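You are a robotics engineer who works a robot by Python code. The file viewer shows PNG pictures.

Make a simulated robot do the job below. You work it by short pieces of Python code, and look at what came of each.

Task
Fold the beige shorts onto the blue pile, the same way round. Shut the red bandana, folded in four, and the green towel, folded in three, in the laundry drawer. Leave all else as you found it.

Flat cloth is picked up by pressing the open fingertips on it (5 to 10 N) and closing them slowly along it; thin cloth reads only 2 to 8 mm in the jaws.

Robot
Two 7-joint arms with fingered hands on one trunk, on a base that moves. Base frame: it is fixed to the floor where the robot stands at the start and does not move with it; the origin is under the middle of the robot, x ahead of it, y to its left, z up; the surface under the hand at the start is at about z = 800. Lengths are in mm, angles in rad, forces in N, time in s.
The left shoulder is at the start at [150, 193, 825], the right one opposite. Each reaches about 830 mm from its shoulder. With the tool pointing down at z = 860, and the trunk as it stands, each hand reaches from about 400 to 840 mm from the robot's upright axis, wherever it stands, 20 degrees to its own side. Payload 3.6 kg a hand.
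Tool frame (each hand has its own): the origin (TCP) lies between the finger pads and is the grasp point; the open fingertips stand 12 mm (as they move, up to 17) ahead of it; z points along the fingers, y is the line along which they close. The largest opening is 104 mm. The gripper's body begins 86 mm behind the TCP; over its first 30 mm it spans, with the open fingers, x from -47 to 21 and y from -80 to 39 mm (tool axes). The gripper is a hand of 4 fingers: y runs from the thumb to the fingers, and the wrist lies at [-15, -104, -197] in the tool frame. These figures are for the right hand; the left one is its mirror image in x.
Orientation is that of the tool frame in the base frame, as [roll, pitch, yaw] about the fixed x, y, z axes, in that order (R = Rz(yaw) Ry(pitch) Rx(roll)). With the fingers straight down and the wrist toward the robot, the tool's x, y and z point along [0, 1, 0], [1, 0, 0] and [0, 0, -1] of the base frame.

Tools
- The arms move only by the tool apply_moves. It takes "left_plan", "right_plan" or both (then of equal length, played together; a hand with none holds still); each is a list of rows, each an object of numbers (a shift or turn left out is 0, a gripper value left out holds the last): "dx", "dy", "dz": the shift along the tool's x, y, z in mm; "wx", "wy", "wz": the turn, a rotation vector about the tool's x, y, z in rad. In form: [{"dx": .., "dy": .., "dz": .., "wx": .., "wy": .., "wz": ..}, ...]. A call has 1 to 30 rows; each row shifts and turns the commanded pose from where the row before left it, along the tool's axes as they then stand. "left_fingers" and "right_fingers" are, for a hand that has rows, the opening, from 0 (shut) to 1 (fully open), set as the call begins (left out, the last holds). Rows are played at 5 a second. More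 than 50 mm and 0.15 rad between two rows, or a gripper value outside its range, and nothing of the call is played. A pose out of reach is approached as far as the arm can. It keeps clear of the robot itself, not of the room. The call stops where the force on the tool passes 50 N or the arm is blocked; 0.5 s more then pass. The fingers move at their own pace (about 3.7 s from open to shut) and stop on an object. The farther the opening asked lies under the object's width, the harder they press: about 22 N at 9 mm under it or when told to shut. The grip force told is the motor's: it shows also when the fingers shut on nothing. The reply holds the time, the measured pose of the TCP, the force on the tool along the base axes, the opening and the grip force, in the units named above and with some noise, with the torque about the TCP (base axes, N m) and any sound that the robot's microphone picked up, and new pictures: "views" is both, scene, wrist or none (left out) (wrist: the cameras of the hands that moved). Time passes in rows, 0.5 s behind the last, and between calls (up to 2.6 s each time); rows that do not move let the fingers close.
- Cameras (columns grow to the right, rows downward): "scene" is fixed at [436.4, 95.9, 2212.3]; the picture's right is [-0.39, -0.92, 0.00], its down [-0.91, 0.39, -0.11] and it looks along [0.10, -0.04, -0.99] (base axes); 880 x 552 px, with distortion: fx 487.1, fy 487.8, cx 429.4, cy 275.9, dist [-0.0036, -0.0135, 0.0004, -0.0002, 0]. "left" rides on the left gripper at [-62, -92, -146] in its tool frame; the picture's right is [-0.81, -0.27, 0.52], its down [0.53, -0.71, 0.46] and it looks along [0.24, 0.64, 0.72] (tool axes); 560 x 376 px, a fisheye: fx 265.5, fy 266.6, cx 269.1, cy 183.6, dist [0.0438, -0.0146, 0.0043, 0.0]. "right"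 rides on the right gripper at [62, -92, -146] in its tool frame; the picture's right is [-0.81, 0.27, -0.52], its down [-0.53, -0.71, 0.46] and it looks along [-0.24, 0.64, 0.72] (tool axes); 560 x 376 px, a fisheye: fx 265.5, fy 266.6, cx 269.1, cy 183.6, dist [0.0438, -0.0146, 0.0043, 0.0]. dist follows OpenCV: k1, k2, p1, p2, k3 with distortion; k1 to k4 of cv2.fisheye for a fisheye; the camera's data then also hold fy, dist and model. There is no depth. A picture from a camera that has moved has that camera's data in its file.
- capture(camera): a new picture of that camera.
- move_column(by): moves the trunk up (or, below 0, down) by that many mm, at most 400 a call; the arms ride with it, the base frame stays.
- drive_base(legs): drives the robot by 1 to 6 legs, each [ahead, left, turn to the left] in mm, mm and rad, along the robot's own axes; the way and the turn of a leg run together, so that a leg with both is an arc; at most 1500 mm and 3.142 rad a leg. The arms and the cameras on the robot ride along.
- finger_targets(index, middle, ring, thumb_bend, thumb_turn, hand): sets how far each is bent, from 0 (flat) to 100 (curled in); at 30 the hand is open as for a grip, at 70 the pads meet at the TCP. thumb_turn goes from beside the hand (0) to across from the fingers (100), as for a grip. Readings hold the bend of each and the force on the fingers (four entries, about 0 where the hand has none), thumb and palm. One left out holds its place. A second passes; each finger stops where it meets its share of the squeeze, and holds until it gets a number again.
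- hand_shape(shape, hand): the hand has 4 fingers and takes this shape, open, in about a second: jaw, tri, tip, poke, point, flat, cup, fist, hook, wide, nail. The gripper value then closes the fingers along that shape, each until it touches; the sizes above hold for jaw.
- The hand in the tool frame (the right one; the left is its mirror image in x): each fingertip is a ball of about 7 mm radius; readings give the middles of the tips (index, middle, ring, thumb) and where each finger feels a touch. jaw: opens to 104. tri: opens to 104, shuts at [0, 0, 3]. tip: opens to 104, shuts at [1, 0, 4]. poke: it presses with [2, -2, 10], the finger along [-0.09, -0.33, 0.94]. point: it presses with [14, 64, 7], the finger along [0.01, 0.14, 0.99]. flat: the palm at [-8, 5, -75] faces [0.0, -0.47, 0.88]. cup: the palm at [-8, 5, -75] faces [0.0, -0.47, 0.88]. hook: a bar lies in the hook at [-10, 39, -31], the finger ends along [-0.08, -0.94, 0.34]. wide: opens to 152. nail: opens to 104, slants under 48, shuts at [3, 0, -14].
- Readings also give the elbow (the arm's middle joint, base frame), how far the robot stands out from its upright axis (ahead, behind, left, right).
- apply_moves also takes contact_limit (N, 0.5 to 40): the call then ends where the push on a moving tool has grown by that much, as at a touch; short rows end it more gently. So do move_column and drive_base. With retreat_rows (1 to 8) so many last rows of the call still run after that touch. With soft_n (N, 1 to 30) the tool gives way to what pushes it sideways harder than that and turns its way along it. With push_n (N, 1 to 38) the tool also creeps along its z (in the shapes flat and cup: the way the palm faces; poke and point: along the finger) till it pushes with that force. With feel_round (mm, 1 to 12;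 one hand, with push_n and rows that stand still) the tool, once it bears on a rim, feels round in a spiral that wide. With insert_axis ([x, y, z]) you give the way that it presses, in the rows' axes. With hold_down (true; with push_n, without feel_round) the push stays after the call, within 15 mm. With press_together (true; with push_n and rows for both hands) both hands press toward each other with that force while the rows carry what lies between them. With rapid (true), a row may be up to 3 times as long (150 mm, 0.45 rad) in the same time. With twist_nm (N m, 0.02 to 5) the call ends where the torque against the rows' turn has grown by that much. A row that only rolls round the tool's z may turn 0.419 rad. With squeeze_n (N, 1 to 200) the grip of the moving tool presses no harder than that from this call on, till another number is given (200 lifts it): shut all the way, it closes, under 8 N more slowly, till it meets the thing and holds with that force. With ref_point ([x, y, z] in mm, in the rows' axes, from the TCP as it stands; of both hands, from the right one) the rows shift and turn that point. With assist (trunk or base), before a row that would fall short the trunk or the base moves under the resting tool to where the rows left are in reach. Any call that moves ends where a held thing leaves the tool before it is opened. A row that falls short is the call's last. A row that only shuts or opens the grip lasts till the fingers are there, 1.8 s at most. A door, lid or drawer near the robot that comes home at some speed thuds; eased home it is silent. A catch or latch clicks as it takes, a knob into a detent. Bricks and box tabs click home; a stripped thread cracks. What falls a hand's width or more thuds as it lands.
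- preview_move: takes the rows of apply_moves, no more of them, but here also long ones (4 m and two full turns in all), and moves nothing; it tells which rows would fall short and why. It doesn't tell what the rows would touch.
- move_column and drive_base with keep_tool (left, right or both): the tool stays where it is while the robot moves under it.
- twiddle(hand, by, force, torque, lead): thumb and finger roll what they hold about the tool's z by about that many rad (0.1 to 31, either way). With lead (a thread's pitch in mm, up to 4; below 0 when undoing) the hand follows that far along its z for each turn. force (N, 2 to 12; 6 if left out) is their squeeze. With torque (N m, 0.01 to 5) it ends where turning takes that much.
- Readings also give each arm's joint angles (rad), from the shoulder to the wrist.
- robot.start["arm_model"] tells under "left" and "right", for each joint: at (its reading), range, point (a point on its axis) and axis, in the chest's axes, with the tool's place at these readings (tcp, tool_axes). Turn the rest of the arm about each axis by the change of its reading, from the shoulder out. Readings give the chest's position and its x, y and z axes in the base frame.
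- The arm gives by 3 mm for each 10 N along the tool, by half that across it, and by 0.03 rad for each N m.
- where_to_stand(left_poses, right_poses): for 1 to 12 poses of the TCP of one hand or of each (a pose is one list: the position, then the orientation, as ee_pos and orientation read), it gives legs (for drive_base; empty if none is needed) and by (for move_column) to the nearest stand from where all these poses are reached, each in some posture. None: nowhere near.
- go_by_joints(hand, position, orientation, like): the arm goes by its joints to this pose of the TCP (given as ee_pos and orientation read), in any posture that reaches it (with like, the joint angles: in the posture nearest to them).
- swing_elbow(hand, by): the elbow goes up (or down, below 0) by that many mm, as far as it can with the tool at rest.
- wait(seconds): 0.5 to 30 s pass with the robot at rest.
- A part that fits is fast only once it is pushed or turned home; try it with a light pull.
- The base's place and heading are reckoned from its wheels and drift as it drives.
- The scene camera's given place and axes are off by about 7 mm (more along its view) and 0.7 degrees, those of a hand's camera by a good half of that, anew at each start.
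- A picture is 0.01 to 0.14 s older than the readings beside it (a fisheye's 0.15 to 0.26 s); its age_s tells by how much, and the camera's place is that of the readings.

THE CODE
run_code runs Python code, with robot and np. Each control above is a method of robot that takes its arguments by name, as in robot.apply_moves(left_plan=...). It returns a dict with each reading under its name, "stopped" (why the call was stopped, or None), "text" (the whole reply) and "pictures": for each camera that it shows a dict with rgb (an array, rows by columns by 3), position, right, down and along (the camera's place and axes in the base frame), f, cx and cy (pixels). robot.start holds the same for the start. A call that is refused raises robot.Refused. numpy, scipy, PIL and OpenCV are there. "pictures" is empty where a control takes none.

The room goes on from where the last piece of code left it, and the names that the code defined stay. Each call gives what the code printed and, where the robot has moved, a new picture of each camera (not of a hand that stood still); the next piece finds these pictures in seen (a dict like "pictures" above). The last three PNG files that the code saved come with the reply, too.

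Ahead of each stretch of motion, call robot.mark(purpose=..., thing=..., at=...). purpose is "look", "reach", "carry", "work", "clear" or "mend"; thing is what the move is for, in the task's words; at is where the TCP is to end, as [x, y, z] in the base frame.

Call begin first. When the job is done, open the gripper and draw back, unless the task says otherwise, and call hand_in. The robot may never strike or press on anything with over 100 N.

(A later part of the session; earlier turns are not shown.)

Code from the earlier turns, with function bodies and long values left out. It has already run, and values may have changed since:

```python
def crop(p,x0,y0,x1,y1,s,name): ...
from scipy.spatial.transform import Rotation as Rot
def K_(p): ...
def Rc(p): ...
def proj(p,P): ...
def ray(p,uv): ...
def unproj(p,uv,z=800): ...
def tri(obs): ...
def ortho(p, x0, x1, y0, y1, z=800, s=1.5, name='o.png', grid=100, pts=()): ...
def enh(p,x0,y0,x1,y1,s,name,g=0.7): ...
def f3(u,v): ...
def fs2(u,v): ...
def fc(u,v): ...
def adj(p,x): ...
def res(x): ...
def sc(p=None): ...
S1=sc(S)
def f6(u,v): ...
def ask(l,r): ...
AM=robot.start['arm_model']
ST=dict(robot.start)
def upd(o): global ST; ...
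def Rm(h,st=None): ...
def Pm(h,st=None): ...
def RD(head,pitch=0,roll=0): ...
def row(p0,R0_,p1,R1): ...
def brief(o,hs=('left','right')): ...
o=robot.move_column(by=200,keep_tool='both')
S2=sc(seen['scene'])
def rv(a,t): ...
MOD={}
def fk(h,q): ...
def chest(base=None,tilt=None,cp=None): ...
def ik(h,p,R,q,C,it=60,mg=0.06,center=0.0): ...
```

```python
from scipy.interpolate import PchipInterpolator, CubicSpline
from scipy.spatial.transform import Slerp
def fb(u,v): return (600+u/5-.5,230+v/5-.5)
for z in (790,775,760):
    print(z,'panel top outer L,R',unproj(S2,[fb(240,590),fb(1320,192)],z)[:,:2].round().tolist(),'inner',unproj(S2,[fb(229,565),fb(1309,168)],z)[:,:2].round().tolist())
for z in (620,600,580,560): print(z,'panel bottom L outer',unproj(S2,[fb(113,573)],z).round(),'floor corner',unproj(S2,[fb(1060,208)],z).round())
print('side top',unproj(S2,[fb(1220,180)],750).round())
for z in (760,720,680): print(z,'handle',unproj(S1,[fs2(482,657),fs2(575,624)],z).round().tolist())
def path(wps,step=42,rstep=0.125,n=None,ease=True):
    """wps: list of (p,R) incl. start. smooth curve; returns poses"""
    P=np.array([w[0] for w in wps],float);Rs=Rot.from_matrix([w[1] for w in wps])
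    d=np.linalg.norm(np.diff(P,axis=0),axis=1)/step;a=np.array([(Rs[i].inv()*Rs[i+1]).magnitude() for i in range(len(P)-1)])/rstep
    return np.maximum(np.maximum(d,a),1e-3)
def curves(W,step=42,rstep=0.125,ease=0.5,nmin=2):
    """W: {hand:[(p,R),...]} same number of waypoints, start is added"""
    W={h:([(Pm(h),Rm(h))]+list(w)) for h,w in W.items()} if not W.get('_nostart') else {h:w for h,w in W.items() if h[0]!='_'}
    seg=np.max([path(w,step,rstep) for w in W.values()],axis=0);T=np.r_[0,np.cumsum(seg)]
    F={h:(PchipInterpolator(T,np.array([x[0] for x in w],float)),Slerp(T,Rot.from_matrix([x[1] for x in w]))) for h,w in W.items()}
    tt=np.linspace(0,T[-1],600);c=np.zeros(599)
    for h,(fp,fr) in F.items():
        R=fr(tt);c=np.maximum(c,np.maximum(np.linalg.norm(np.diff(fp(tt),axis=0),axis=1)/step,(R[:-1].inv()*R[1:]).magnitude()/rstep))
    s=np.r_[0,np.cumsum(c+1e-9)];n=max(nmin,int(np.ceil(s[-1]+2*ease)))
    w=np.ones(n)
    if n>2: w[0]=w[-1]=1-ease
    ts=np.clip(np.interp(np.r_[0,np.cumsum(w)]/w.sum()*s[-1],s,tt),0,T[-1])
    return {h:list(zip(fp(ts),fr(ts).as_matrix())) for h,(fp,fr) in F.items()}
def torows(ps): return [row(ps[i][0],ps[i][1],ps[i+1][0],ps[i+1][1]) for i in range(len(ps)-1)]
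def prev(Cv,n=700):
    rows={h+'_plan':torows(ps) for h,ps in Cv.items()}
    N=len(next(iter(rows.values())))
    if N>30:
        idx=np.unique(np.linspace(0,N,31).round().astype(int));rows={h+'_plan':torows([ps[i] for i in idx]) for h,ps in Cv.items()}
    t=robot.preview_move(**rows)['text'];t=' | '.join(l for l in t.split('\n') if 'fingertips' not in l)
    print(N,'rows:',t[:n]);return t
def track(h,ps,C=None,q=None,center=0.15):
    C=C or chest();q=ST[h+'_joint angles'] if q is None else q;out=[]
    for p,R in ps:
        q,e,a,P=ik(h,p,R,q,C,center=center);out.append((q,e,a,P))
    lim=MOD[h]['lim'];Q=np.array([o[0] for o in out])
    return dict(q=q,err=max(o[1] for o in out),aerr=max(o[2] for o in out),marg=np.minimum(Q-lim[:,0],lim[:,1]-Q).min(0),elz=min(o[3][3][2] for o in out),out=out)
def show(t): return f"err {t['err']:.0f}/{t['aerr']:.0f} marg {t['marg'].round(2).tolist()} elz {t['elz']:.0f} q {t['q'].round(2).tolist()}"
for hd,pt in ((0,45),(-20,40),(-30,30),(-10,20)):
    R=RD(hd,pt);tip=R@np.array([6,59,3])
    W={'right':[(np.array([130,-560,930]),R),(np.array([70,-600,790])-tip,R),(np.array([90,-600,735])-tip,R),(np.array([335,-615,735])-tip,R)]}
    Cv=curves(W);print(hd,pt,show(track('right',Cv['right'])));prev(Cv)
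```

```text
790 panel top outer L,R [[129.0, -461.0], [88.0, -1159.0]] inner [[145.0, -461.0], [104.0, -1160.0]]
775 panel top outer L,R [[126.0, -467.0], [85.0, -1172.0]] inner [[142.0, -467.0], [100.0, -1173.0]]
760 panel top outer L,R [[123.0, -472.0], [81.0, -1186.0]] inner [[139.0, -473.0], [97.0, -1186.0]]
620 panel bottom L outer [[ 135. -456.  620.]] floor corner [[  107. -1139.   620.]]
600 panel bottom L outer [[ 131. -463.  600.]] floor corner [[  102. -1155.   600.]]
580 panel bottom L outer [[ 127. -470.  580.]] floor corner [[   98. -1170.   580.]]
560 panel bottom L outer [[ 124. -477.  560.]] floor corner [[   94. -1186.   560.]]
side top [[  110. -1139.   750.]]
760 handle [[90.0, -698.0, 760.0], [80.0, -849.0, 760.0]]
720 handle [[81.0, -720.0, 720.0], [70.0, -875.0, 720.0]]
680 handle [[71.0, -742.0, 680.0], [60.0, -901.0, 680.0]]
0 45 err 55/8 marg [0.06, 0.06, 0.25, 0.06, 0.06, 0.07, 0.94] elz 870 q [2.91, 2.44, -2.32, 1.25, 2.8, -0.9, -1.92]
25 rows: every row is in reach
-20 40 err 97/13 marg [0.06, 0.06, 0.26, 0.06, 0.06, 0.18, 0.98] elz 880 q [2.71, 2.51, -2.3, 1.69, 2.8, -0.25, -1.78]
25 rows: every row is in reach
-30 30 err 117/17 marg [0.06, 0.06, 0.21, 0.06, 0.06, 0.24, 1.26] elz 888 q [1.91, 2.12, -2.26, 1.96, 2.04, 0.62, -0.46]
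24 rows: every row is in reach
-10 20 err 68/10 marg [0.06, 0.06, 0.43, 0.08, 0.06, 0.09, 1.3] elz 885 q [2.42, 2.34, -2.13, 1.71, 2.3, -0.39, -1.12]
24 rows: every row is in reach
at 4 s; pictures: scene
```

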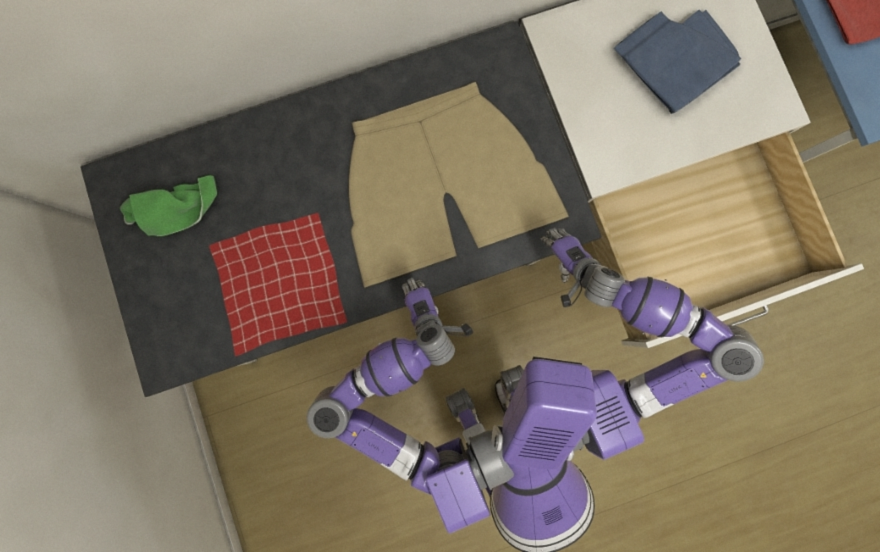

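```python
def sub1(a,u,v):
    up=u-a*(a@u);vp=v-a*(a@v);return np.arctan2(a@np.cross(up,vp),up@vp)
def dec3(a1,a2,a3,R):
    # R=rv(a1,t1)rv(a2,t2)rv(a3,t3)
    u=a3;v=R@a3;d=a1@a2;al=(d*(a2@u)-a1@v)/(d*d-1);be=(d*(a1@v)-a2@u)/(d*d-1);cr=np.cross(a1,a2)
    g2=(1-al*al-be*be-2*al*be*d)/(cr@cr);g=np.sqrt(max(g2,0));out=[]
    for s in(1,-1):
        z=al*a1+be*a2+s*g*cr;t2=sub1(a2,u,z);t1=sub1(a1,z,v)
        t3=sub1(a3,a2,(rv(a1,t1)@rv(a2,t2)).T@R@a2);out.append((t1,t2,t3))
    return out
for h in MOD:
    m=MOD[h];m['S']=m['pt'][1];m['W']=m['pt'][5];m['wt']=m['R'].T@(m['W']-m['tcp'])
    t=np.linspace(m['lim'][3,0],m['lim'][3,1],400)
    Wq=np.array([m['pt'][3]+rv(m['ax'][3],a-m['q0'][3])@(m['W']-m['pt'][3]) for a in t]);dd=np.linalg.norm(Wq-m['S'],axis=1);i=dd.argmax()
    m['q4t']=t[i:][::-1];m['d4']=dd[i:][::-1];print(h,dd.max(),t[i],dd.min(),m['wt'])
def wrap(q,lim):
    mid=lim.mean(1);return (q-mid+np.pi)%(2*np.pi)-np.pi+mid
def postures(h,p,R,C=None,nphi=36):
    m=MOD[h];c,Rc_=C or chest();Rt=Rc_.T@R;w=Rc_.T@(np.array(p,float)-c)+Rt@m['wt'];v=w-m['S'];d=np.linalg.norm(v)
    if d>m['d4'][-1]-1 or d<m['d4'][0]:return []
    q4=np.interp(d,m['d4'],m['q4t']);R4=rv(m['ax'][3],q4-m['q0'][3]);w0=m['pt'][3]+R4@(m['W']-m['pt'][3])-m['S'];e0=m['pt'][3]-m['S']
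    def fr(a,b):
        a=a/np.linalg.norm(a);b=b-a*(a@b);b/=np.linalg.norm(b);return np.c_[a,b,np.cross(a,b)]
    F0=fr(w0,e0);F1=fr(v,Rc_.T@np.array([0,0,1.]));out=[]
    for k in range(nphi):
        ph=2*np.pi*k/nphi;Rs=F1@rv(np.array([1.,0,0]),ph)@F0.T;Rw=(Rs@R4).T@Rt@m['R'].T
        el=Rc_@(m['S']+Rs@e0)+c
        for s in dec3(*m['ax'][:3],Rs):
            qs=wrap(m['q0'][:3]+s,m['lim'][:3])
            if np.any(qs<m['lim'][:3,0]) or np.any(qs>m['lim'][:3,1]):continue
            for t in dec3(*m['ax'][4:],Rw):
                q=np.r_[qs,q4,wrap(m['q0'][4:]+t,m['lim'][4:])]
                mg=np.minimum(q-m['lim'][:,0],m['lim'][:,1]-q)
                if mg.min()>0: out.append(dict(q=q,mg=mg.min(),el=el,k=k,d=d,ec=m['S']+Rs@e0))
    return out
def okpost(h,o,elz):
    s=1 if h=='left' else -1;e=o['ec']
    return o['el'][2]>elz and (s*e[1]>190 or e[0]>230)
def dp(h,ps,C=None,q0=None,elz=900,jump=0.55,nphi=36):
    """best-margin continuous posture path; returns (margin, list)"""
    Cs=C if isinstance(C,list) else [C]*len(ps)
    L=[[o for o in postures(h,p,R,c,nphi) if okpost(h,o,elz)] for (p,R),c in zip(ps,Cs)]
    for i,l in enumerate(L):
        if not l:return -1,f'none at {i}'
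    val=np.array([o['mg'] for o in L[0]]);Q=np.array([o['q'] for o in L[0]]);cost=np.zeros(len(val))
    if q0 is not None: val=np.where(np.abs(Q-q0).max(1)<jump,val,-1)
    back=[]
    for l in L[1:]:
        Q2=np.array([o['q'] for o in l]);Dm=np.abs(Q2[:,None]-Q[None]).max(2);mg=np.array([o['mg'] for o in l])
        V=np.where(Dm<jump,np.minimum(val[None],mg[:,None]),-1);Cc=cost[None]+Dm**2-0.1*np.minimum(mg,0.6)[:,None]
        b=(V-0.02*Cc).argmax(1);r=np.arange(len(l));val=V[r,b];cost=Cc[r,b];back.append(b);Q=Q2
    j=(val-0.02*cost).argmax();best=val[j];res=[L[-1][j]]
    for l,b in zip(L[-2::-1],back[::-1]): j=b[j];res.append(l[j])
    return best,res[::-1]
def sdp(r):
    b,l=r
    if isinstance(l,str):return l
    return f"mg {b:.2f} dmax {max(o['d'] for o in l):.0f} q0 {l[0]['q'].round(2).tolist()} el {l[0]['el'].round().tolist()} q1 {l[-1]['q'].round(2).tolist()} el {l[-1]['el'].round().tolist()}"
o_=postures('right',Pm('right'),Rm('right'));print(len(o_),min(np.abs(o['q']-ST['right_joint angles']).max() for o in o_))
for hd,pt in ((0,45),(-20,40),(-40,40),(-60,30),(-45,60)):
    R=RD(hd,pt);tip=R@np.array([6,59,3])
    W={'right':[(np.array([110,-520,950]),R),(np.array([70,-600,790])-tip,R),(np.array([90,-600,735])-tip,R),(np.array([335,-615,735])-tip,R)]}
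    Cv=curves(W);print(hd,pt,'from now',sdp(dp('right',Cv['right'],q0=ST['right_joint angles'],elz=700)))
    print('    free',sdp(dp('right',Cv['right'][-12:],elz=700)))
```

```text
left 602.8212171775452 0.19640714285714284 241.9188626457315 [  15.0079953  -104.48163842 -197.22486483]
right 602.9114743483182 0.19640714285714284 241.99064242019023 [ -15.03501639 -104.42141644 -197.26242945]
22 0.036185672420911086
0 45 from now none at 3
    free mg 0.46 dmax 570 q0 [-0.54, 0.27, 1.59, 1.46, -0.55, 1.44, 1.67] el [-177.0, -305.0, 923.0] q1 [-0.39, 0.83, 0.68, 1.24, 0.05, 0.88, 0.99] el [-64.0, -435.0, 914.0]
-20 40 from now none at 3
    free mg 0.50 dmax 490 q0 [-0.15, 0.11, 1.94, 1.84, -1.14, 1.39, 2.18] el [-131.0, -253.0, 826.0] q1 [-0.23, 0.42, 0.94, 1.72, -0.94, 0.4, 1.75] el [-104.0, -340.0, 842.0]
-40 40 from now none at 3
    free mg 0.33 dmax 417 q0 [0.2, 0.04, 2.15, 2.18, 1.58, -1.43, -0.66] el [-52.0, -230.0, 761.0] q1 [1.17, -0.05, 1.91, 1.99, 0.81, -1.39, -1.37] el [247.0, -205.0, 764.0]
-60 30 from now none at 3
    free mg 0.00 dmax 324 q0 [0.61, 0.31, 2.23, 2.51, 0.96, -1.94, -0.44] el [69.0, -310.0, 747.0] q1 [1.46, -0.21, 1.88, 2.21, 0.34, -1.11, -1.24] el [317.0, -153.0, 821.0]
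-45 60 from now none at 3
    free mg 0.33 dmax 457 q0 [0.47, -0.05, 2.21, 2.13, -1.42, 1.3, 2.16] el [28.0, -201.0, 730.0] q1 [1.34, -0.0, 2.2, 1.74, -1.98, 1.43, 1.3] el [283.0, -216.0, 788.0]
at 4 s; pictures: none, as the robot has not moved
```

```python
def segd(a,b,c,d):
    t=np.linspace(0,1,9)[:,None];A=a+(b-a)*t;B=c+(d-c)*t
    return np.linalg.norm(A[:,None]-B[None],axis=2).min()
def caps(h,p,R,o,C):
    c,Rc_=C;s=Rc_@MOD[h]['S']+c;w=p+R@MOD[h]['wt'];cam=p+R@np.array([62 if h=='right' else -62,-92,-146])
    return [(s,o['el'],55),(o['el'],w,65),(w,p+R@np.array([0,0,-50]),45),(w,cam,20)]
def bodycaps(C):
    c,Rc_=C;T=lambda v:Rc_@np.array(v,float)+c
    return [(T([0,0,-300]),T([0,0,-250]),150),(T([0,0,-200]),T([0,0,0]),100),(T([10,0,100]),T([20,0,270]),100),(T([20,-190,0]),T([20,190,0]),85)]
def clear2(pl,Rl,pr,Rr,C,elz=920):
    L=[o for o in postures('left',pl,Rl,C,24) if okpost('left',o,elz) and o['mg']>0.12 and o['q'][1]<1.57]
    Rr_=[o for o in postures('right',pr,Rr,C,24) if okpost('right',o,elz) and o['mg']>0.12 and o['q'][1]<1.57]
    if not L or not Rr_:return None
    B=bodycaps(C);best=None
    def bc(cs):return min(segd(a,b,c,d)-r-s for a,b,r in cs[1:] for c,d,s in B)
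    cl=[(o,caps('left',pl,Rl,o,C)) for o in L[::2]];cr=[(o,caps('right',pr,Rr,o,C)) for o in Rr_[::2]]
    bl=[bc(c) for o,c in cl];br=[bc(c) for o,c in cr]
    for (a,ca),x in zip(cl,bl):
        for (b,cb),y in zip(cr,br):
            z=min(segd(p,q,r,s)-u-v for p,q,u in ca for r,s,v in cb);m_=min(x,y,z)
            if best is None or m_>best[0]:best=(m_,x,y,z,a['d'],b['d'],len(L),len(Rr_))
    return np.round(best).astype(int).tolist()
A0=np.array([1035,70,812.]);B0=np.array([640,215,812.])
A1=np.array([1012,-290,830.]);B1=np.array([603,-380,830.])
for hl,hr in ((-75,-70),(-75,90)):
  for hb in (-20,-35,-50):
    for xb in (290,340):
      for yb in (100,250,400,500):
        r=clear2(A0,RD(hl),B0,RD(hr),chest((xb,yb,hb)))
        if r and r[0]>10:print('start',hl,hr,hb,xb,yb,r)
      for yb in (-150,-50,50,150):
        r=clear2(A1,RD(hl-10,-15),B1,RD(hr-20,-15) if hr<0 else RD(hr,30),chest((xb,yb,hb)))
        if r and r[0]>10:print('   end',hl,hr,hb,xb,yb,r)
```

```text
end -75 -70 -35 290 -150 [40, 137, 40, 72, 579, 334, 33, 4]
   end -75 -70 -35 340 -50 [70, 95, 70, 102, 576, 291, 27, 4]
   end -75 -70 -50 290 -50 [86, 164, 86, 96, 578, 395, 33, 8]
   end -75 -70 -50 340 -150 [12, 126, 12, 63, 496, 336, 22, 2]
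   end -75 -70 -50 340 -50 [61, 109, 61, 92, 533, 346, 24, 6]
   end -75 -70 -50 340 50 [125, 143, 125, 151, 585, 383, 33, 6]
start -75 90 -20 290 100 [42, 164, 83, 42, 584, 411, 34, 3]
start -75 90 -20 340 100 [41, 165, 41, 53, 535, 370, 17, 3]
start -75 90 -20 340 250 [63, 164, 63, 80, 575, 304, 21, 6]
   end -75 90 -20 340 -150 [144, 152, 144, 192, 580, 341, 21, 5]
start -75 90 -35 290 250 [101, 165, 101, 107, 575, 406, 33, 6]
   end -75 90 -35 290 -150 [165, 165, 165, 275, 579, 427, 33, 6]
start -75 90 -35 340 250 [67, 165, 67, 103, 528, 358, 14, 6]
start -75 90 -35 340 400 [129, 164, 129, 140, 596, 359, 34, 9]
   end -75 90 -35 340 -150 [160, 165, 160, 275, 532, 385, 12, 6]
   end -75 90 -35 340 -50 [164, 164, 165, 275, 576, 447, 27, 6]
start -75 90 -50 290 250 [97, 166, 99, 97, 541, 457, 25, 8]
start -75 90 -50 290 400 [144, 165, 148, 144, 595, 463, 34, 8]
   end -75 90 -50 290 -150 [164, 164, 164, 227, 544, 480, 24, 7]
   end -75 90 -50 290 -50 [164, 164, 164, 191, 578, 534, 33, 9]
start -75 90 -50 340 250 [68, 166, 68, 75, 493, 407, 20, 6]
start -75 90 -50 340 400 [125, 165, 125, 141, 551, 414, 25, 8]
   end -75 90 -50 340 -150 [164, 165, 164, 245, 496, 438, 22, 7]
   end -75 90 -50 340 -50 [164, 165, 164, 275, 533, 496, 24, 7]
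   end -75 90 -50 340 50 [164, 164, 164, 275, 585, 567, 33, 5]
at 4 s; pictures: none, as the robot has not moved
```

```python
ud=np.array([np.cos(np.radians(-3.4)),np.sin(np.radians(-3.4)),0])
qn=np.array(ST['right_joint angles'])
for yp in (-640,-720,-790):
  for hd,pt in ((-10,30),(-30,30),(-30,45),(-50,30)):
    R=RD(hd,pt);tip=R@np.array([6,59,3]);xf=126+(yp+467)*0.058
    c0=np.array([xf-30,yp,752.])-tip
    W={'right':[(np.array([340,-590,930]),RD(hd*.7,pt*.4)),(c0+[10,0,130],R),(c0,R),(c0+ud*250,R)]}
    Cv=curves(W);print(yp,hd,pt,'now:',sdp(dp('right',Cv['right'],q0=qn,elz=800,jump=0.7)))
    print('       free',sdp(dp('right',Cv['right'][-10:],elz=800)))
```

```text
-640 -10 30 now: mg 0.24 dmax 525 q0 [0.36, 1.91, 0.54, 2.28, 1.47, -1.13, 0.96] el [148.0, -482.0, 1143.0] q1 [-0.12, 0.6, 1.14, 1.49, 1.9, -0.84, -1.13] el [-64.0, -391.0, 851.0]
       free mg 0.61 dmax 525 q0 [-0.43, 0.37, 1.68, 1.38, -0.98, 1.39, 1.84] el [-153.0, -331.0, 902.0] q1 [-0.25, 0.65, 1.08, 1.49, -1.07, 0.73, 1.95] el [-77.0, -402.0, 877.0]
-640 -30 30 now: mg 0.24 dmax 447 q0 [0.36, 1.91, 0.54, 2.28, 1.47, -1.13, 0.96] el [148.0, -482.0, 1143.0] q1 [-0.03, 0.38, 1.13, 1.85, 1.19, -0.66, -0.46] el [-68.0, -332.0, 806.0]
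       free mg 0.51 dmax 447 q0 [-0.54, 0.11, 1.59, 1.8, 2.1, -0.91, -1.0] el [-189.0, -256.0, 917.0] q1 [-0.16, 0.44, 1.06, 1.85, 1.21, -0.53, -0.37] el [-89.0, -348.0, 834.0]
-640 -30 45 now: mg 0.24 dmax 479 q0 [0.36, 1.91, 0.54, 2.28, 1.47, -1.13, 0.96] el [148.0, -482.0, 1143.0] q1 [-0.1, 0.36, 0.97, 1.72, 2.02, -0.29, -1.27] el [-83.0, -325.0, 814.0]
       free mg 0.49 dmax 479 q0 [-0.57, 0.08, 1.38, 1.71, -0.49, 0.77, 1.58] el [-193.0, -247.0, 920.0] q1 [-0.21, 0.44, 0.9, 1.72, -0.64, 0.18, 1.49] el [-98.0, -345.0, 840.0]
-640 -50 30 now: mg 0.24 dmax 372 q0 [0.52, 2.05, 0.31, 2.28, 1.52, -0.97, 0.97] el [137.0, -466.0, 1183.0] q1 [-0.15, 0.42, 0.89, 2.08, 0.16, -0.68, 0.72] el [-87.0, -340.0, 827.0]
       free mg 0.36 dmax 372 q0 [-0.66, -0.04, 1.44, 2.15, 1.56, -0.47, -0.34] el [-206.0, -208.0, 944.0] q1 [-0.15, 0.42, 0.89, 2.08, 0.16, -0.68, 0.72] el [-87.0, -340.0, 827.0]
-720 -10 30 now: mg 0.24 dmax 592 q0 [0.36, 1.91, 0.54, 2.28, 1.47, -1.13, 0.96] el [148.0, -482.0, 1143.0] q1 [-0.03, 0.85, 1.1, 0.99, 2.08, -0.98, -1.38] el [-10.0, -444.0, 881.0]
       free mg 0.54 dmax 592 q0 [-0.57, 0.68, 1.59, 0.85, -0.79, 1.45, 1.62] el [-116.0, -412.0, 956.0] q1 [-0.36, 0.98, 0.9, 0.99, -0.45, 0.81, 1.52] el [-26.0, -464.0, 936.0]
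-720 -30 30 now: mg 0.24 dmax 515 q0 [0.36, 1.91, 0.54, 2.28, 1.47, -1.13, 0.96] el [148.0, -482.0, 1143.0] q1 [0.15, 0.53, 1.23, 1.49, 1.35, -0.8, -0.75] el [-16.0, -375.0, 806.0]
       free mg 0.76 dmax 515 q0 [-0.31, 0.38, 1.76, 1.44, 1.86, -1.17, -1.02] el [-135.0, -335.0, 876.0] q1 [0.15, 0.53, 1.23, 1.49, 1.35, -0.8, -0.75] el [-16.0, -375.0, 806.0]
-720 -30 45 now: mg 0.24 dmax 541 q0 [0.36, 1.91, 0.54, 2.28, 1.47, -1.13, 0.96] el [148.0, -482.0, 1143.0] q1 [0.08, 0.51, 1.09, 1.36, 2.06, -0.52, -1.38] el [-32.0, -367.0, 808.0]
       free mg 0.75 dmax 541 q0 [-0.12, 0.35, 1.79, 1.34, -1.15, 1.18, 1.88] el [-104.0, -326.0, 833.0] q1 [0.08, 0.51, 1.09, 1.36, -1.08, 0.52, 1.76] el [-32.0, -367.0, 808.0]
-720 -50 30 now: mg 0.24 dmax 439 q0 [0.52, 2.05, 0.31, 2.28, 1.52, -0.97, 0.97] el [137.0, -466.0, 1183.0] q1 [0.03, 0.48, 1.03, 1.78, 0.51, -0.61, 0.27] el [-44.0, -360.0, 810.0]
       free mg 0.56 dmax 439 q0 [-0.51, 0.18, 1.52, 1.84, 1.61, -0.6, -0.48] el [-181.0, -277.0, 909.0] q1 [0.03, 0.48, 1.03, 1.78, 0.51, -0.61, 0.27] el [-44.0, -360.0, 810.0]
-790 -10 30 now: none at 18
       free none at 0
-790 -30 30 now: mg 0.24 dmax 576 q0 [0.36, 1.91, 0.54, 2.28, 1.47, -1.13, 0.96] el [148.0, -482.0, 1143.0] q1 [0.2, 0.76, 1.22, 1.08, 1.55, -0.81, -1.02] el [17.0, -427.0, 843.0]
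       free mg 0.76 dmax 576 q0 [-0.35, 0.64, 1.76, 1.0, 1.93, -1.2, -1.21] el [-104.0, -401.0, 910.0] q1 [0.09, 0.79, 1.15, 1.08, 1.71, -0.72, -1.03] el [1.0, -433.0, 858.0]
-790 -30 45 now: mg 0.24 dmax 599 q0 [0.52, 2.05, 0.31, 2.28, 1.52, -0.97, 0.97] el [137.0, -466.0, 1183.0] q1 [0.26, 0.72, 1.17, 0.91, 2.08, -0.74, -1.56] el [25.0, -418.0, 829.0]
       free mg 0.39 dmax 599 q0 [-0.18, 0.63, 1.79, 0.87, 2.07, -1.24, -1.45] el [-82.0, -398.0, 877.0] q1 [0.26, 0.72, 1.17, 0.91, 2.08, -0.74, -1.56] el [25.0, -418.0, 829.0]
-790 -50 30 now: mg 0.24 dmax 497 q0 [0.36, 1.91, 0.54, 2.28, 1.47, -1.13, 0.96] el [148.0, -482.0, 1143.0] q1 [0.21, 0.59, 1.12, 1.47, 0.78, -0.61, -0.14] el [5.0, -389.0, 808.0]
       free mg 0.78 dmax 497 q0 [-0.28, 0.4, 1.7, 1.54, 1.51, -0.87, -0.61] el [-127.0, -342.0, 870.0] q1 [0.21, 0.59, 1.12, 1.47, 0.78, -0.61, -0.14] el [5.0, -389.0, 808.0]
at 4 s; pictures: none, as the robot has not moved
```

```python
def play(Cv,still=0,**kw):
    rows={h:torows(ps)+[{}]*still for h,ps in Cv.items()}
    for h in rows: rows[h]=[r if r else dict(dx=0.) for r in rows[h]]
    N=len(next(iter(rows.values())));k=int(np.ceil(N/30));cuts=np.linspace(0,N,k+1).round().astype(int)
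    for a,b in zip(cuts[:-1],cuts[1:]):
        o=robot.apply_moves(**{h+'_plan':r[a:b] for h,r in rows.items()},**kw);upd(o)
        if o['stopped']:break
    brief(o,tuple(Cv));return o
def mv(step=42,rstep=0.125,still=0,check=True,L=None,R=None,ease=0.5,**kw):
    W={}
    if L is not None:W['left']=L
    if R is not None:W['right']=R
    Cv=curves(W,step,rstep,ease)
    if check:
        t=prev(Cv)
        if 'fall short' in t: raise RuntimeError('falls short')
    return play(Cv,still,**kw)
def mark(p,t,at): robot.mark(purpose=p,thing=t,at=[round(float(a),1) for a in at])
yp=-640;Rp=RD(-30,30);tip=Rp@np.array([6,59,3]);xf=126+(yp+467)*0.058
c0=np.array([xf-35,yp,750.])-tip
mark('reach','laundry drawer',c0)
o=mv(R=[(np.array([340,-590,930]),RD(-21,12)),(c0+[10,0,135],Rp),(c0,Rp)])
```

```text
21 rows: every row is in reach
t 9.3 stopped: None | base [-0.0, 0.8, -0.003] chest [76.6, 0.0, 1049.4]
  right [32.4, -618.9, 723.8] [2.62, 0.001, 1.045] F [0.3, -0.4, 0.0] w 103.6 g 0.1 q [0.2, 0.18, 1.99, 1.61, 1.46, -1.53, -1.16] el [-43.0, -274.0, 767.0]
  # right joints allow a turn about the tool's z of: [5.411, -2.269]
at 9 s; pictures: scene, right
```

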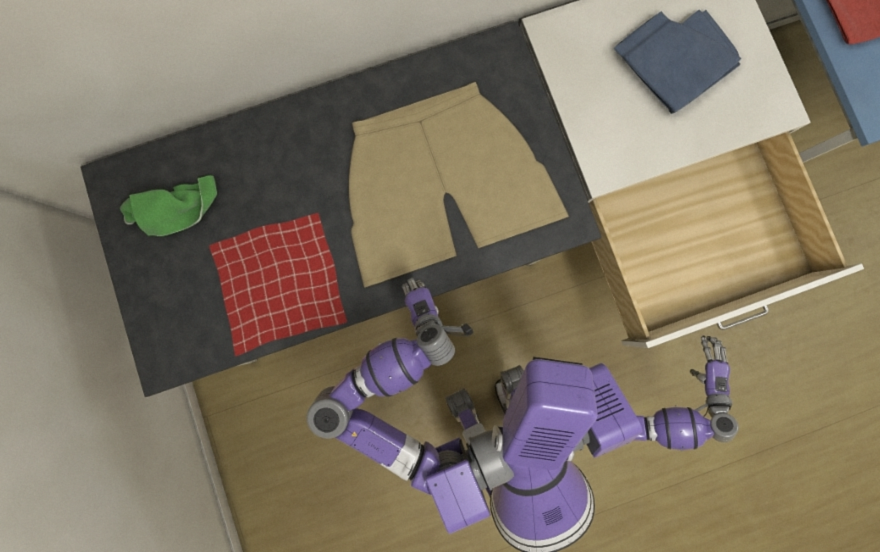

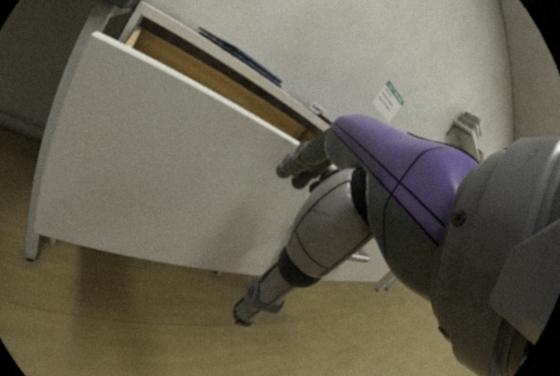

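```python
R1=seen['right']
def avgcap(cam,n=6):
    ps=[robot.capture(camera=cam)['pictures'][cam] for i in range(n)]
    q=dict(ps[-1]);q['rgb']=np.mean([p['rgb'] for p in ps],axis=0).round().astype(np.uint8);return q
R1=avgcap('right',8)
enh(R1,300,50,500,170,7,'a.png',0.8)
enh(R1,70,0,340,150,6,'b.png',0.7)
print(tri([(R1,(93,34)),(S2,fb(240,590))]))
print(unproj(R1,[(33,260)],0))
d=ray(R1,[(388,100)])[0];t=(1160-R1['position'][0])/d[0];print(R1['position']+d*t)
```

```text
(array([ 124.92347254, -470.71516627,  769.00528783]), [array([-2.5, -0.1]), array([ 0.6, -0.3])])
[[ 511.6261453  -447.67014872    0.        ]]
[ 1160.         -2166.13779035  1241.05354518]
at 9 s; pictures: a.png, b.png
```

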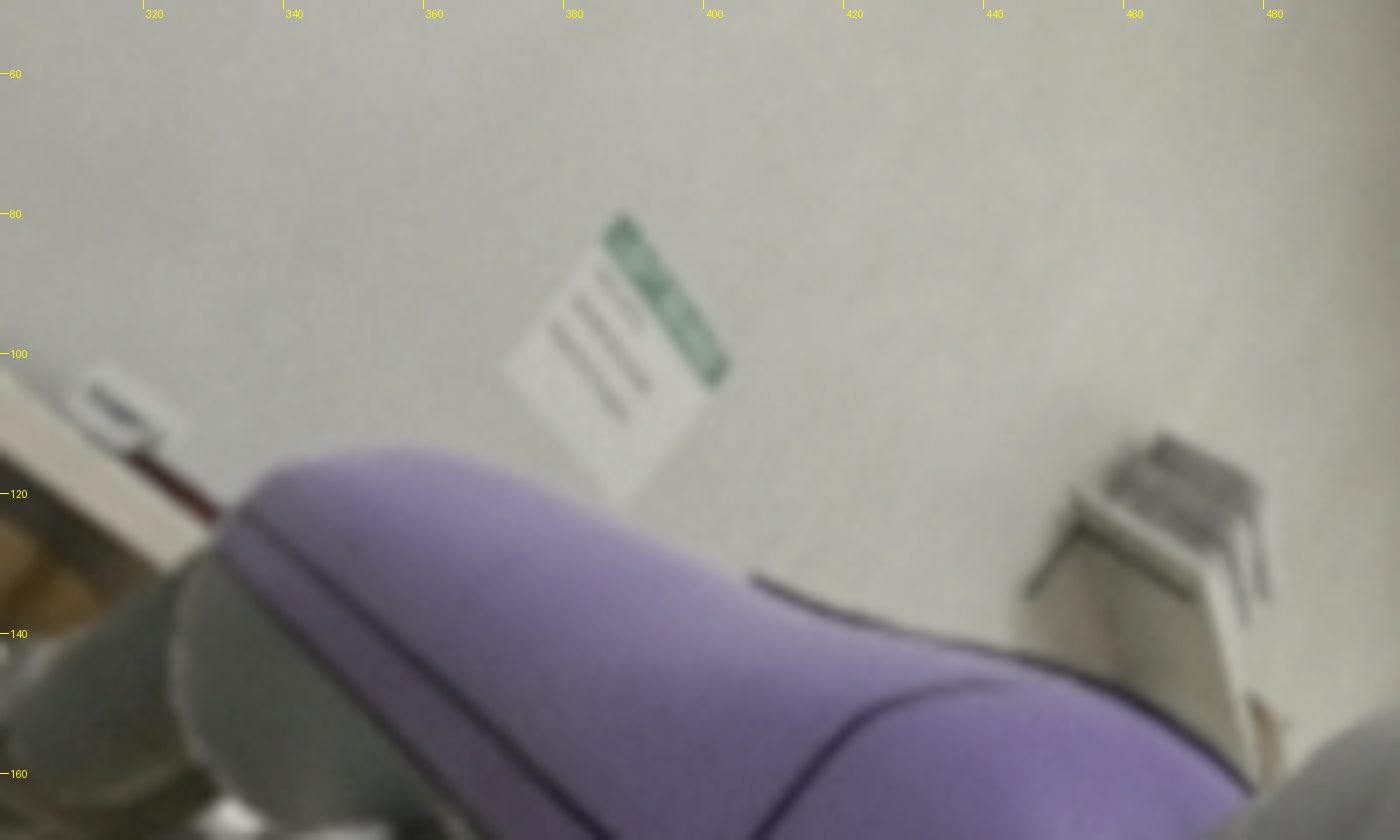

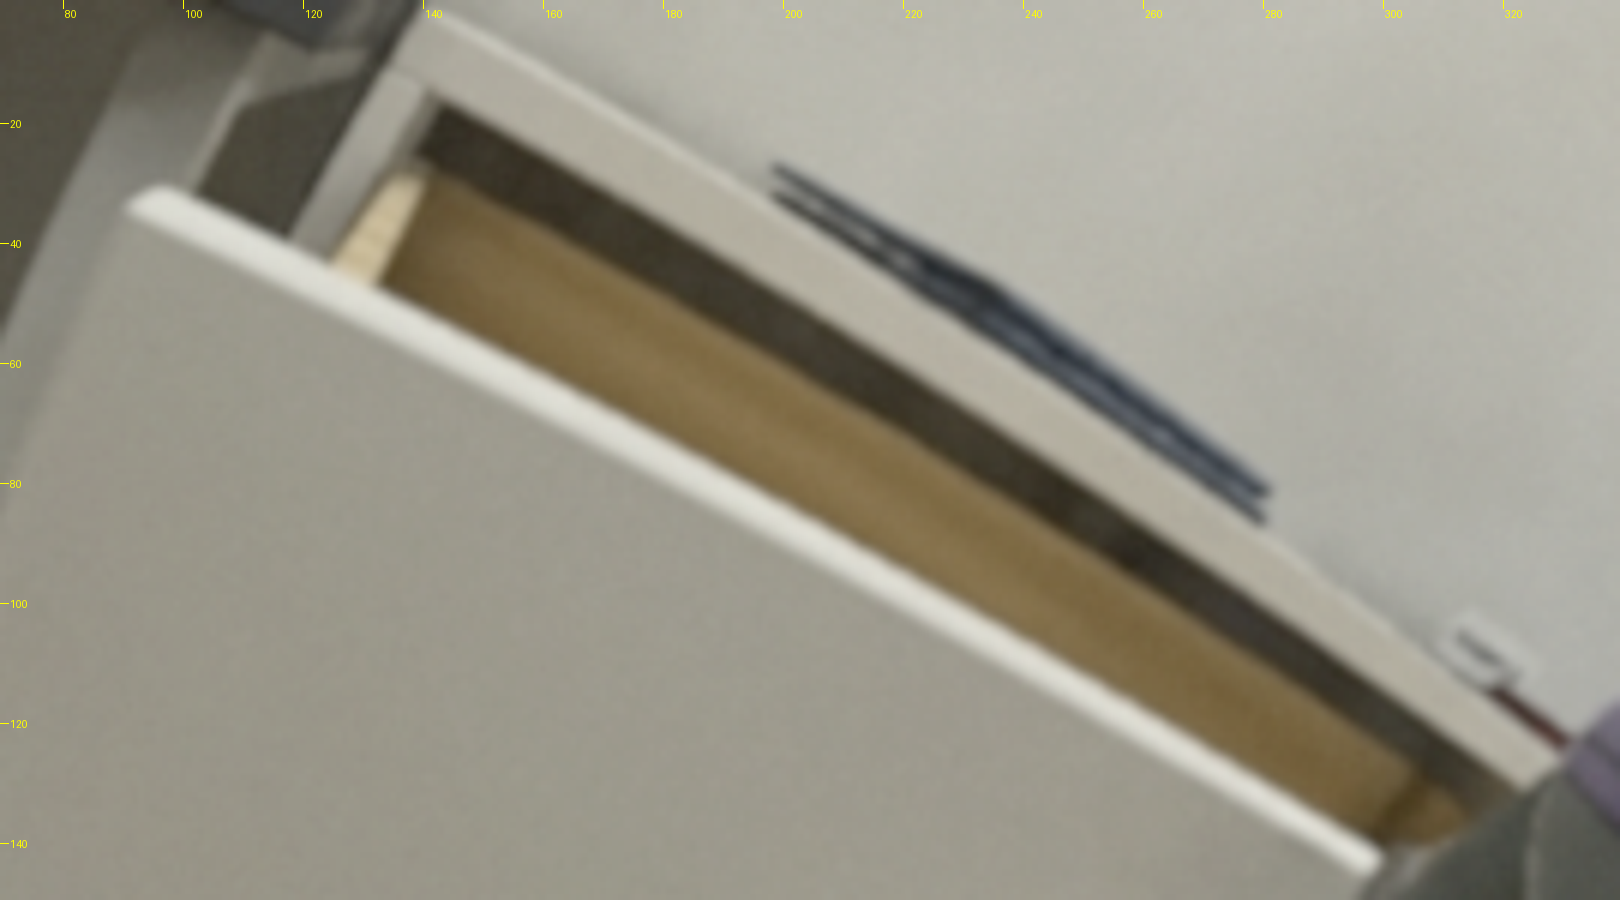

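```python
p=Pm('right');e=p+ud*255+[0,0,-10]
mark('work','laundry drawer',e)
ds=np.cumsum([0,10,8,6,6,10,16,22,25,25,25,25,25,20,15,10,7])
ps=[(p+ud*s+[0,0,-10*min(1,s/18)],Rp if i else Rm('right')) for i,s in enumerate(ds)]
prev({'right':ps})
o=play({'right':ps})
```

```text
16 rows: every row is in reach
t 12.9 stopped: None | base [-0.0, 0.8, -0.003] chest [76.4, -0.0, 1050.2]
  right [286.6, -633.6, 714.9] [2.618, 0.002, 1.05] F [-2.8, -0.3, -0.8] w 103.9 g 0.0 q [0.6, 0.19, 1.48, 1.82, 0.96, -1.24, -0.89] el [87.0, -280.0, 738.0]
  # right joints allow a turn about the tool's z of: [5.061, -3.142]
at 13 s; pictures: scene, right
```

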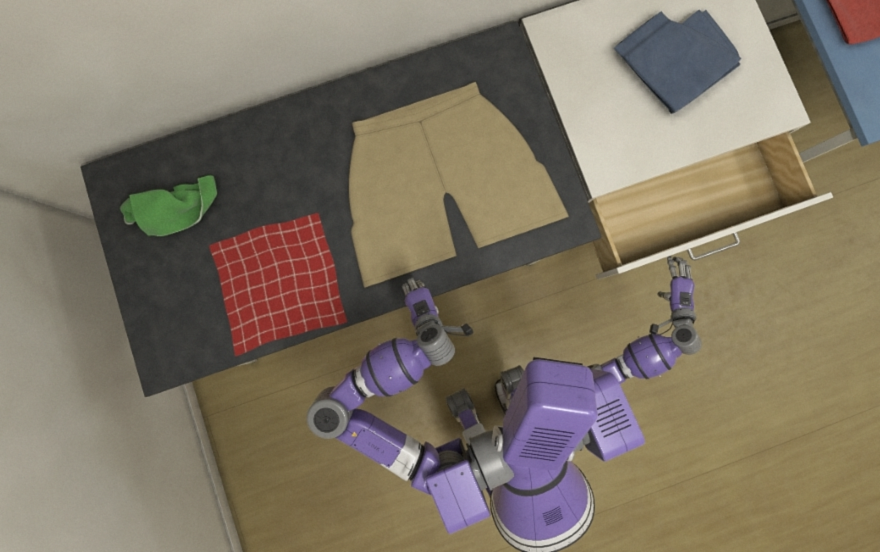

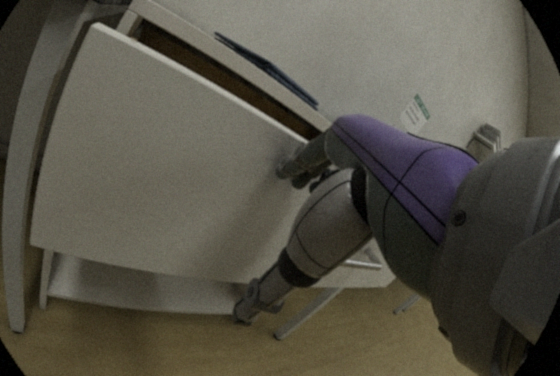

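```python
def Rz(d): return Rot.from_euler('z',d,degrees=True).as_matrix()
def basenow():
    b=ST['robot x, y, heading'];return (b[0],b[1],np.degrees(b[2]))
def rel(p,R,Bt,Bn=None):
    """pose that, after driving from Bn to Bt, becomes (p,R)"""
    Bn=Bn or basenow();M=Rz(Bn[2]-Bt[2])
    return M@(np.array(p,float)-[Bt[0],Bt[1],0])+[Bn[0],Bn[1],0],M@R
def leg(Bt,Bn=None):
    Bn=Bn or basenow();th=np.radians(Bt[2]-Bn[2]);d=(Rz(-Bn[2])@np.array([Bt[0]-Bn[0],Bt[1]-Bn[1],0]))[:2]
    if abs(th)>1e-4:
        V=np.array([[np.sin(th),-(1-np.cos(th))],[1-np.cos(th),np.sin(th)]])/th;d=np.linalg.solve(V,d)
    return [float(d[0]),float(d[1]),float(th)]
Bs=(315,320,-45)
pl,Rl=rel([1035,70,900],RD(-80),Bs);pr,Rr=rel([640,215,900],RD(88),Bs)
print(pl,pr,clear2(pl,Rl,pr,Rr,chest()))
p=Pm('right')
WR=[(p+[-25,5,60],Rp),(np.array([290,-520,900]),RD(-5,20)),(np.array([400,-200,920]),RD(60,5)),(pr,Rr)]
l0=Pm('left')
WL=[(l0+(pl-l0)*f,RD(-35*f)) for f in (0.1,0.45,0.85)]+[(pl,Rl)]
Cv=curves({'left':WL,'right':WR});prev(Cv)
print(sdp(dp('right',Cv['right'],q0=np.array(ST['right_joint angles']),elz=700)))
print(sdp(dp('left',Cv['left'],q0=np.array(ST['left_joint angles']),elz=700)))
for o_ in postures('right',pr,Rr): print(o_['q'].round(2),o_['el'].round(),round(o_['mg'],2))
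```

```text
[686.8875103  331.08101398 900.        ] [304.52123744 155.45062545 900.        ] [60, 165, 60, 69, 562, 411, 33, 8]
27 rows: every row is in reach
mg 0.16 dmax 415 q0 [0.24, 0.27, 1.25, 1.82, 1.12, -0.91, -0.66] el [-10.0, -301.0, 763.0] q1 [2.03, 0.05, -1.22, 1.84, 1.83, -1.39, -0.55] el [403.0, -182.0, 996.0]
mg 0.28 dmax 562 q0 [2.36, 0.76, -1.47, 2.23, 1.15, -1.59, 1.45] el [335.0, 386.0, 1082.0] q1 [2.34, 0.83, -1.63, 0.94, 1.96, -1.11, -0.58] el [322.0, 404.0, 1069.0]
[ 2.94 -0.03 -2.08  1.84 -0.07  0.71  1.73] [ 333. -159. 1237.] 0.03
[ 2.82  0.03 -1.97  1.84  2.81 -0.74 -1.2 ] [ 354. -175. 1210.] 0.05
[ 2.82  0.03 -1.97  1.84 -0.33  0.74  1.94] [ 354. -175. 1210.] 0.15
[ 2.69  0.08 -1.85  1.84  2.58 -0.8  -1.01] [ 373. -188. 1179.] 0.28
[ 2.69  0.08 -1.85  1.84 -0.56  0.8   2.13] [ 373. -188. 1179.] 0.28
[ 2.56  0.1  -1.73  1.84  2.38 -0.89 -0.86] [ 387. -197. 1145.] 0.41
[ 2.56  0.1  -1.73  1.84 -0.76  0.89  2.28] [ 387. -197. 1145.] 0.41
[ 2.43  0.12 -1.6   1.84  2.21 -1.   -0.75] [ 398. -200. 1108.] 0.52
[ 2.43  0.12 -1.6   1.84 -0.93  1.    2.4 ] [ 398. -200. 1108.] 0.52
[ 2.29  0.11 -1.47  1.84  2.07 -1.12 -0.66] [ 404. -199. 1070.] 0.51
[ 2.29  0.11 -1.47  1.84 -1.07  1.12  2.48] [ 404. -199. 1070.] 0.51
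[ 2.16  0.09 -1.35  1.84  1.94 -1.25 -0.59] [ 406. -192. 1033.] 0.49
[ 2.16  0.09 -1.35  1.84 -1.2   1.25  2.55] [ 406. -192. 1033.] 0.45
[ 2.03  0.05 -1.22  1.84  1.83 -1.39 -0.55] [ 403. -182.  996.] 0.45
[ 2.03  0.05 -1.22  1.84 -1.31  1.39  2.6 ] [ 403. -182.  996.] 0.41
[ 1.91  0.   -1.11  1.84  1.73 -1.53 -0.52] [ 395. -166.  961.] 0.4
[ 1.91  0.   -1.11  1.84 -1.41  1.53  2.63] [ 395. -166.  961.] 0.38
[ 1.79 -0.07 -1.    1.84  1.63 -1.67 -0.5 ] [ 383. -148.  930.] 0.34
[ 1.79 -0.07 -1.    1.84 -1.51  1.67  2.64] [ 383. -148.  930.] 0.34
[ 1.68 -0.14 -0.9   1.84  1.53 -1.81 -0.5 ] [ 367. -125.  904.] 0.19
[ 1.68 -0.14 -0.9   1.84 -1.61  1.81  2.64] [ 367. -125.  904.] 0.19
[ 1.58 -0.23 -0.8   1.84  1.43 -1.96 -0.51] [ 348. -100.  882.] 0.05
[ 1.58 -0.23 -0.8   1.84 -1.72  1.96  2.63] [ 348. -100.  882.] 0.05
at 13 s; pictures: scene
```

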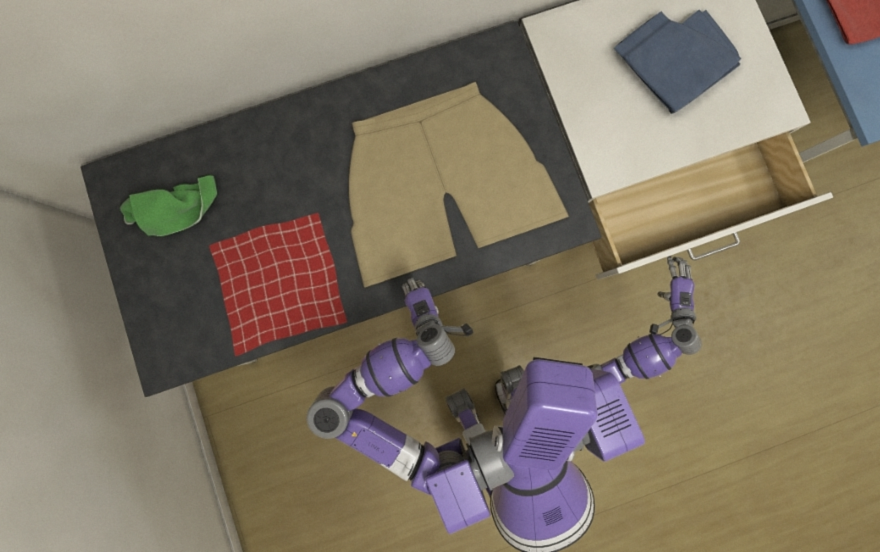

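```python
mark('reach','beige shorts',[640,215,900])
o=play(Cv,left_fingers=0.45,right_fingers=0.45)
print(ST['left_fingertips'],ST['right_fingertips'],ST['stands out'])
```

```text
t 18.9 stopped: None | base [-0.0, 0.8, -0.003] chest [76.6, -0.1, 1049.9]
  left [686.7, 331.0, 899.8] [3.14, 0.002, 0.958] F [0.1, 0.0, -0.1] w 47.2 g 0.1 q [2.15, 0.82, -1.23, 0.94, 1.68, -1.24, -0.54] el [326.0, 401.0, 1037.0]
  right [305.1, 155.1, 900.8] [-3.138, 0.003, -2.398] F [0.3, -0.2, -0.2] w 46.5 g 0.0 q [1.86, -0.03, -1.06, 1.84, 1.68, -1.59, -0.5] el [391.0, -159.0, 948.0]
  # left joints allow a turn about the tool's z of: [0.349, -2.269]
  # right joints allow a turn about the tool's z of: [2.793, -1.396]
[[-6.1, 30.2, 4.2], [11.2, 29.6, 4.0], [26.6, 31.3, -0.3], [-0.7, -30.9, 2.8]] [[6.1, 30.1, 3.5], [-11.0, 30.0, 3.7], [-26.9, 30.1, -0.4], [0.3, -31.8, 3.5]] [760.0, 290.0, 500.0, 260.0]
at 19 s; pictures: scene, right, left
```

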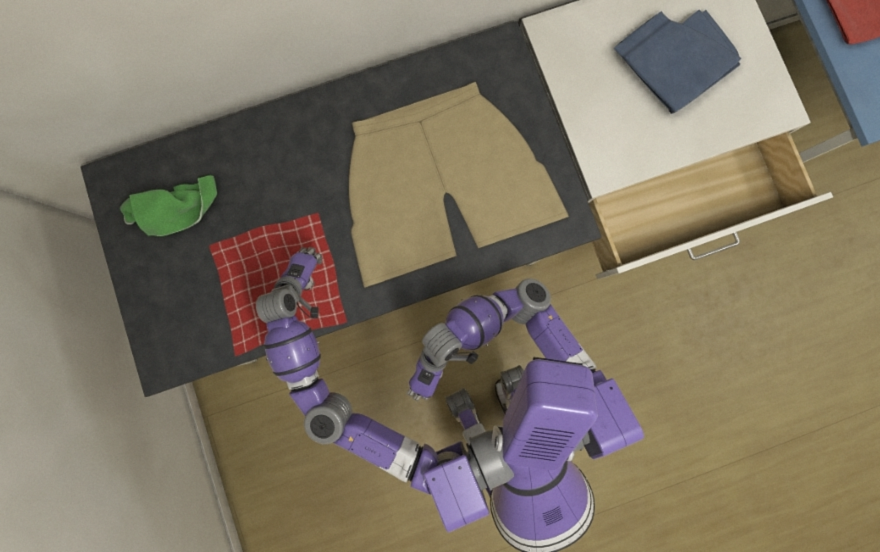

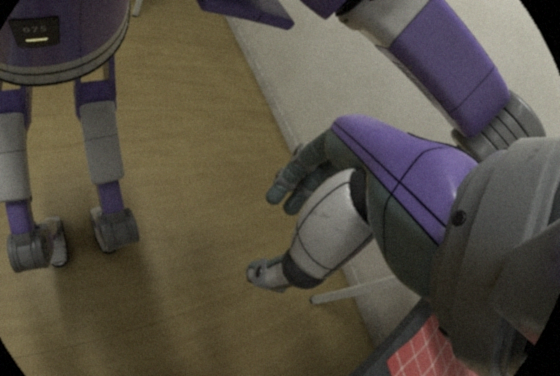

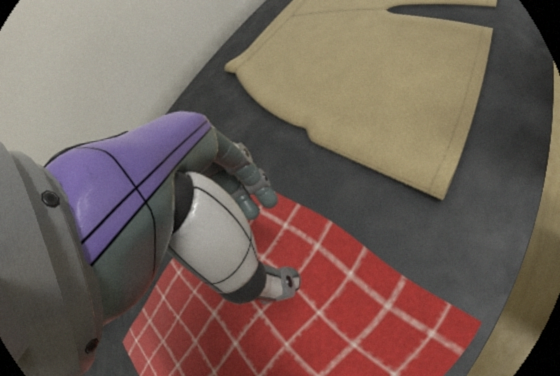

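```python
L1=seen['left']
enh(L1,200,0,520,220,5,'a.png',0.9)
lg=leg(Bs);print(lg)
o=brief(robot.drive_base(legs=[lg]))
```

```text
[172.61532045917295, 426.4957814901613, -0.7823981633974483]
t 23.2 stopped: None | base [307.2, 309.2, -0.765] chest [362.7, 259.8, 1050.0]
  left [1032.4, 76.8, 900.1] [3.14, 0.002, 0.195] F [0.0, 0.4, 0.2] w 47.2 g 0.0 q [2.15, 0.82, -1.23, 0.94, 1.68, -1.24, -0.54] el [821.0, 377.0, 1037.0]
  right [635.6, 213.6, 900.8] [3.14, 0.005, 3.121] F [0.1, -0.1, -0.2] w 46.5 g 0.0 q [1.86, -0.02, -1.06, 1.84, 1.68, -1.59, -0.51] el [480.0, -73.0, 947.0]
at 23 s; pictures: scene, right, left, a.png
```

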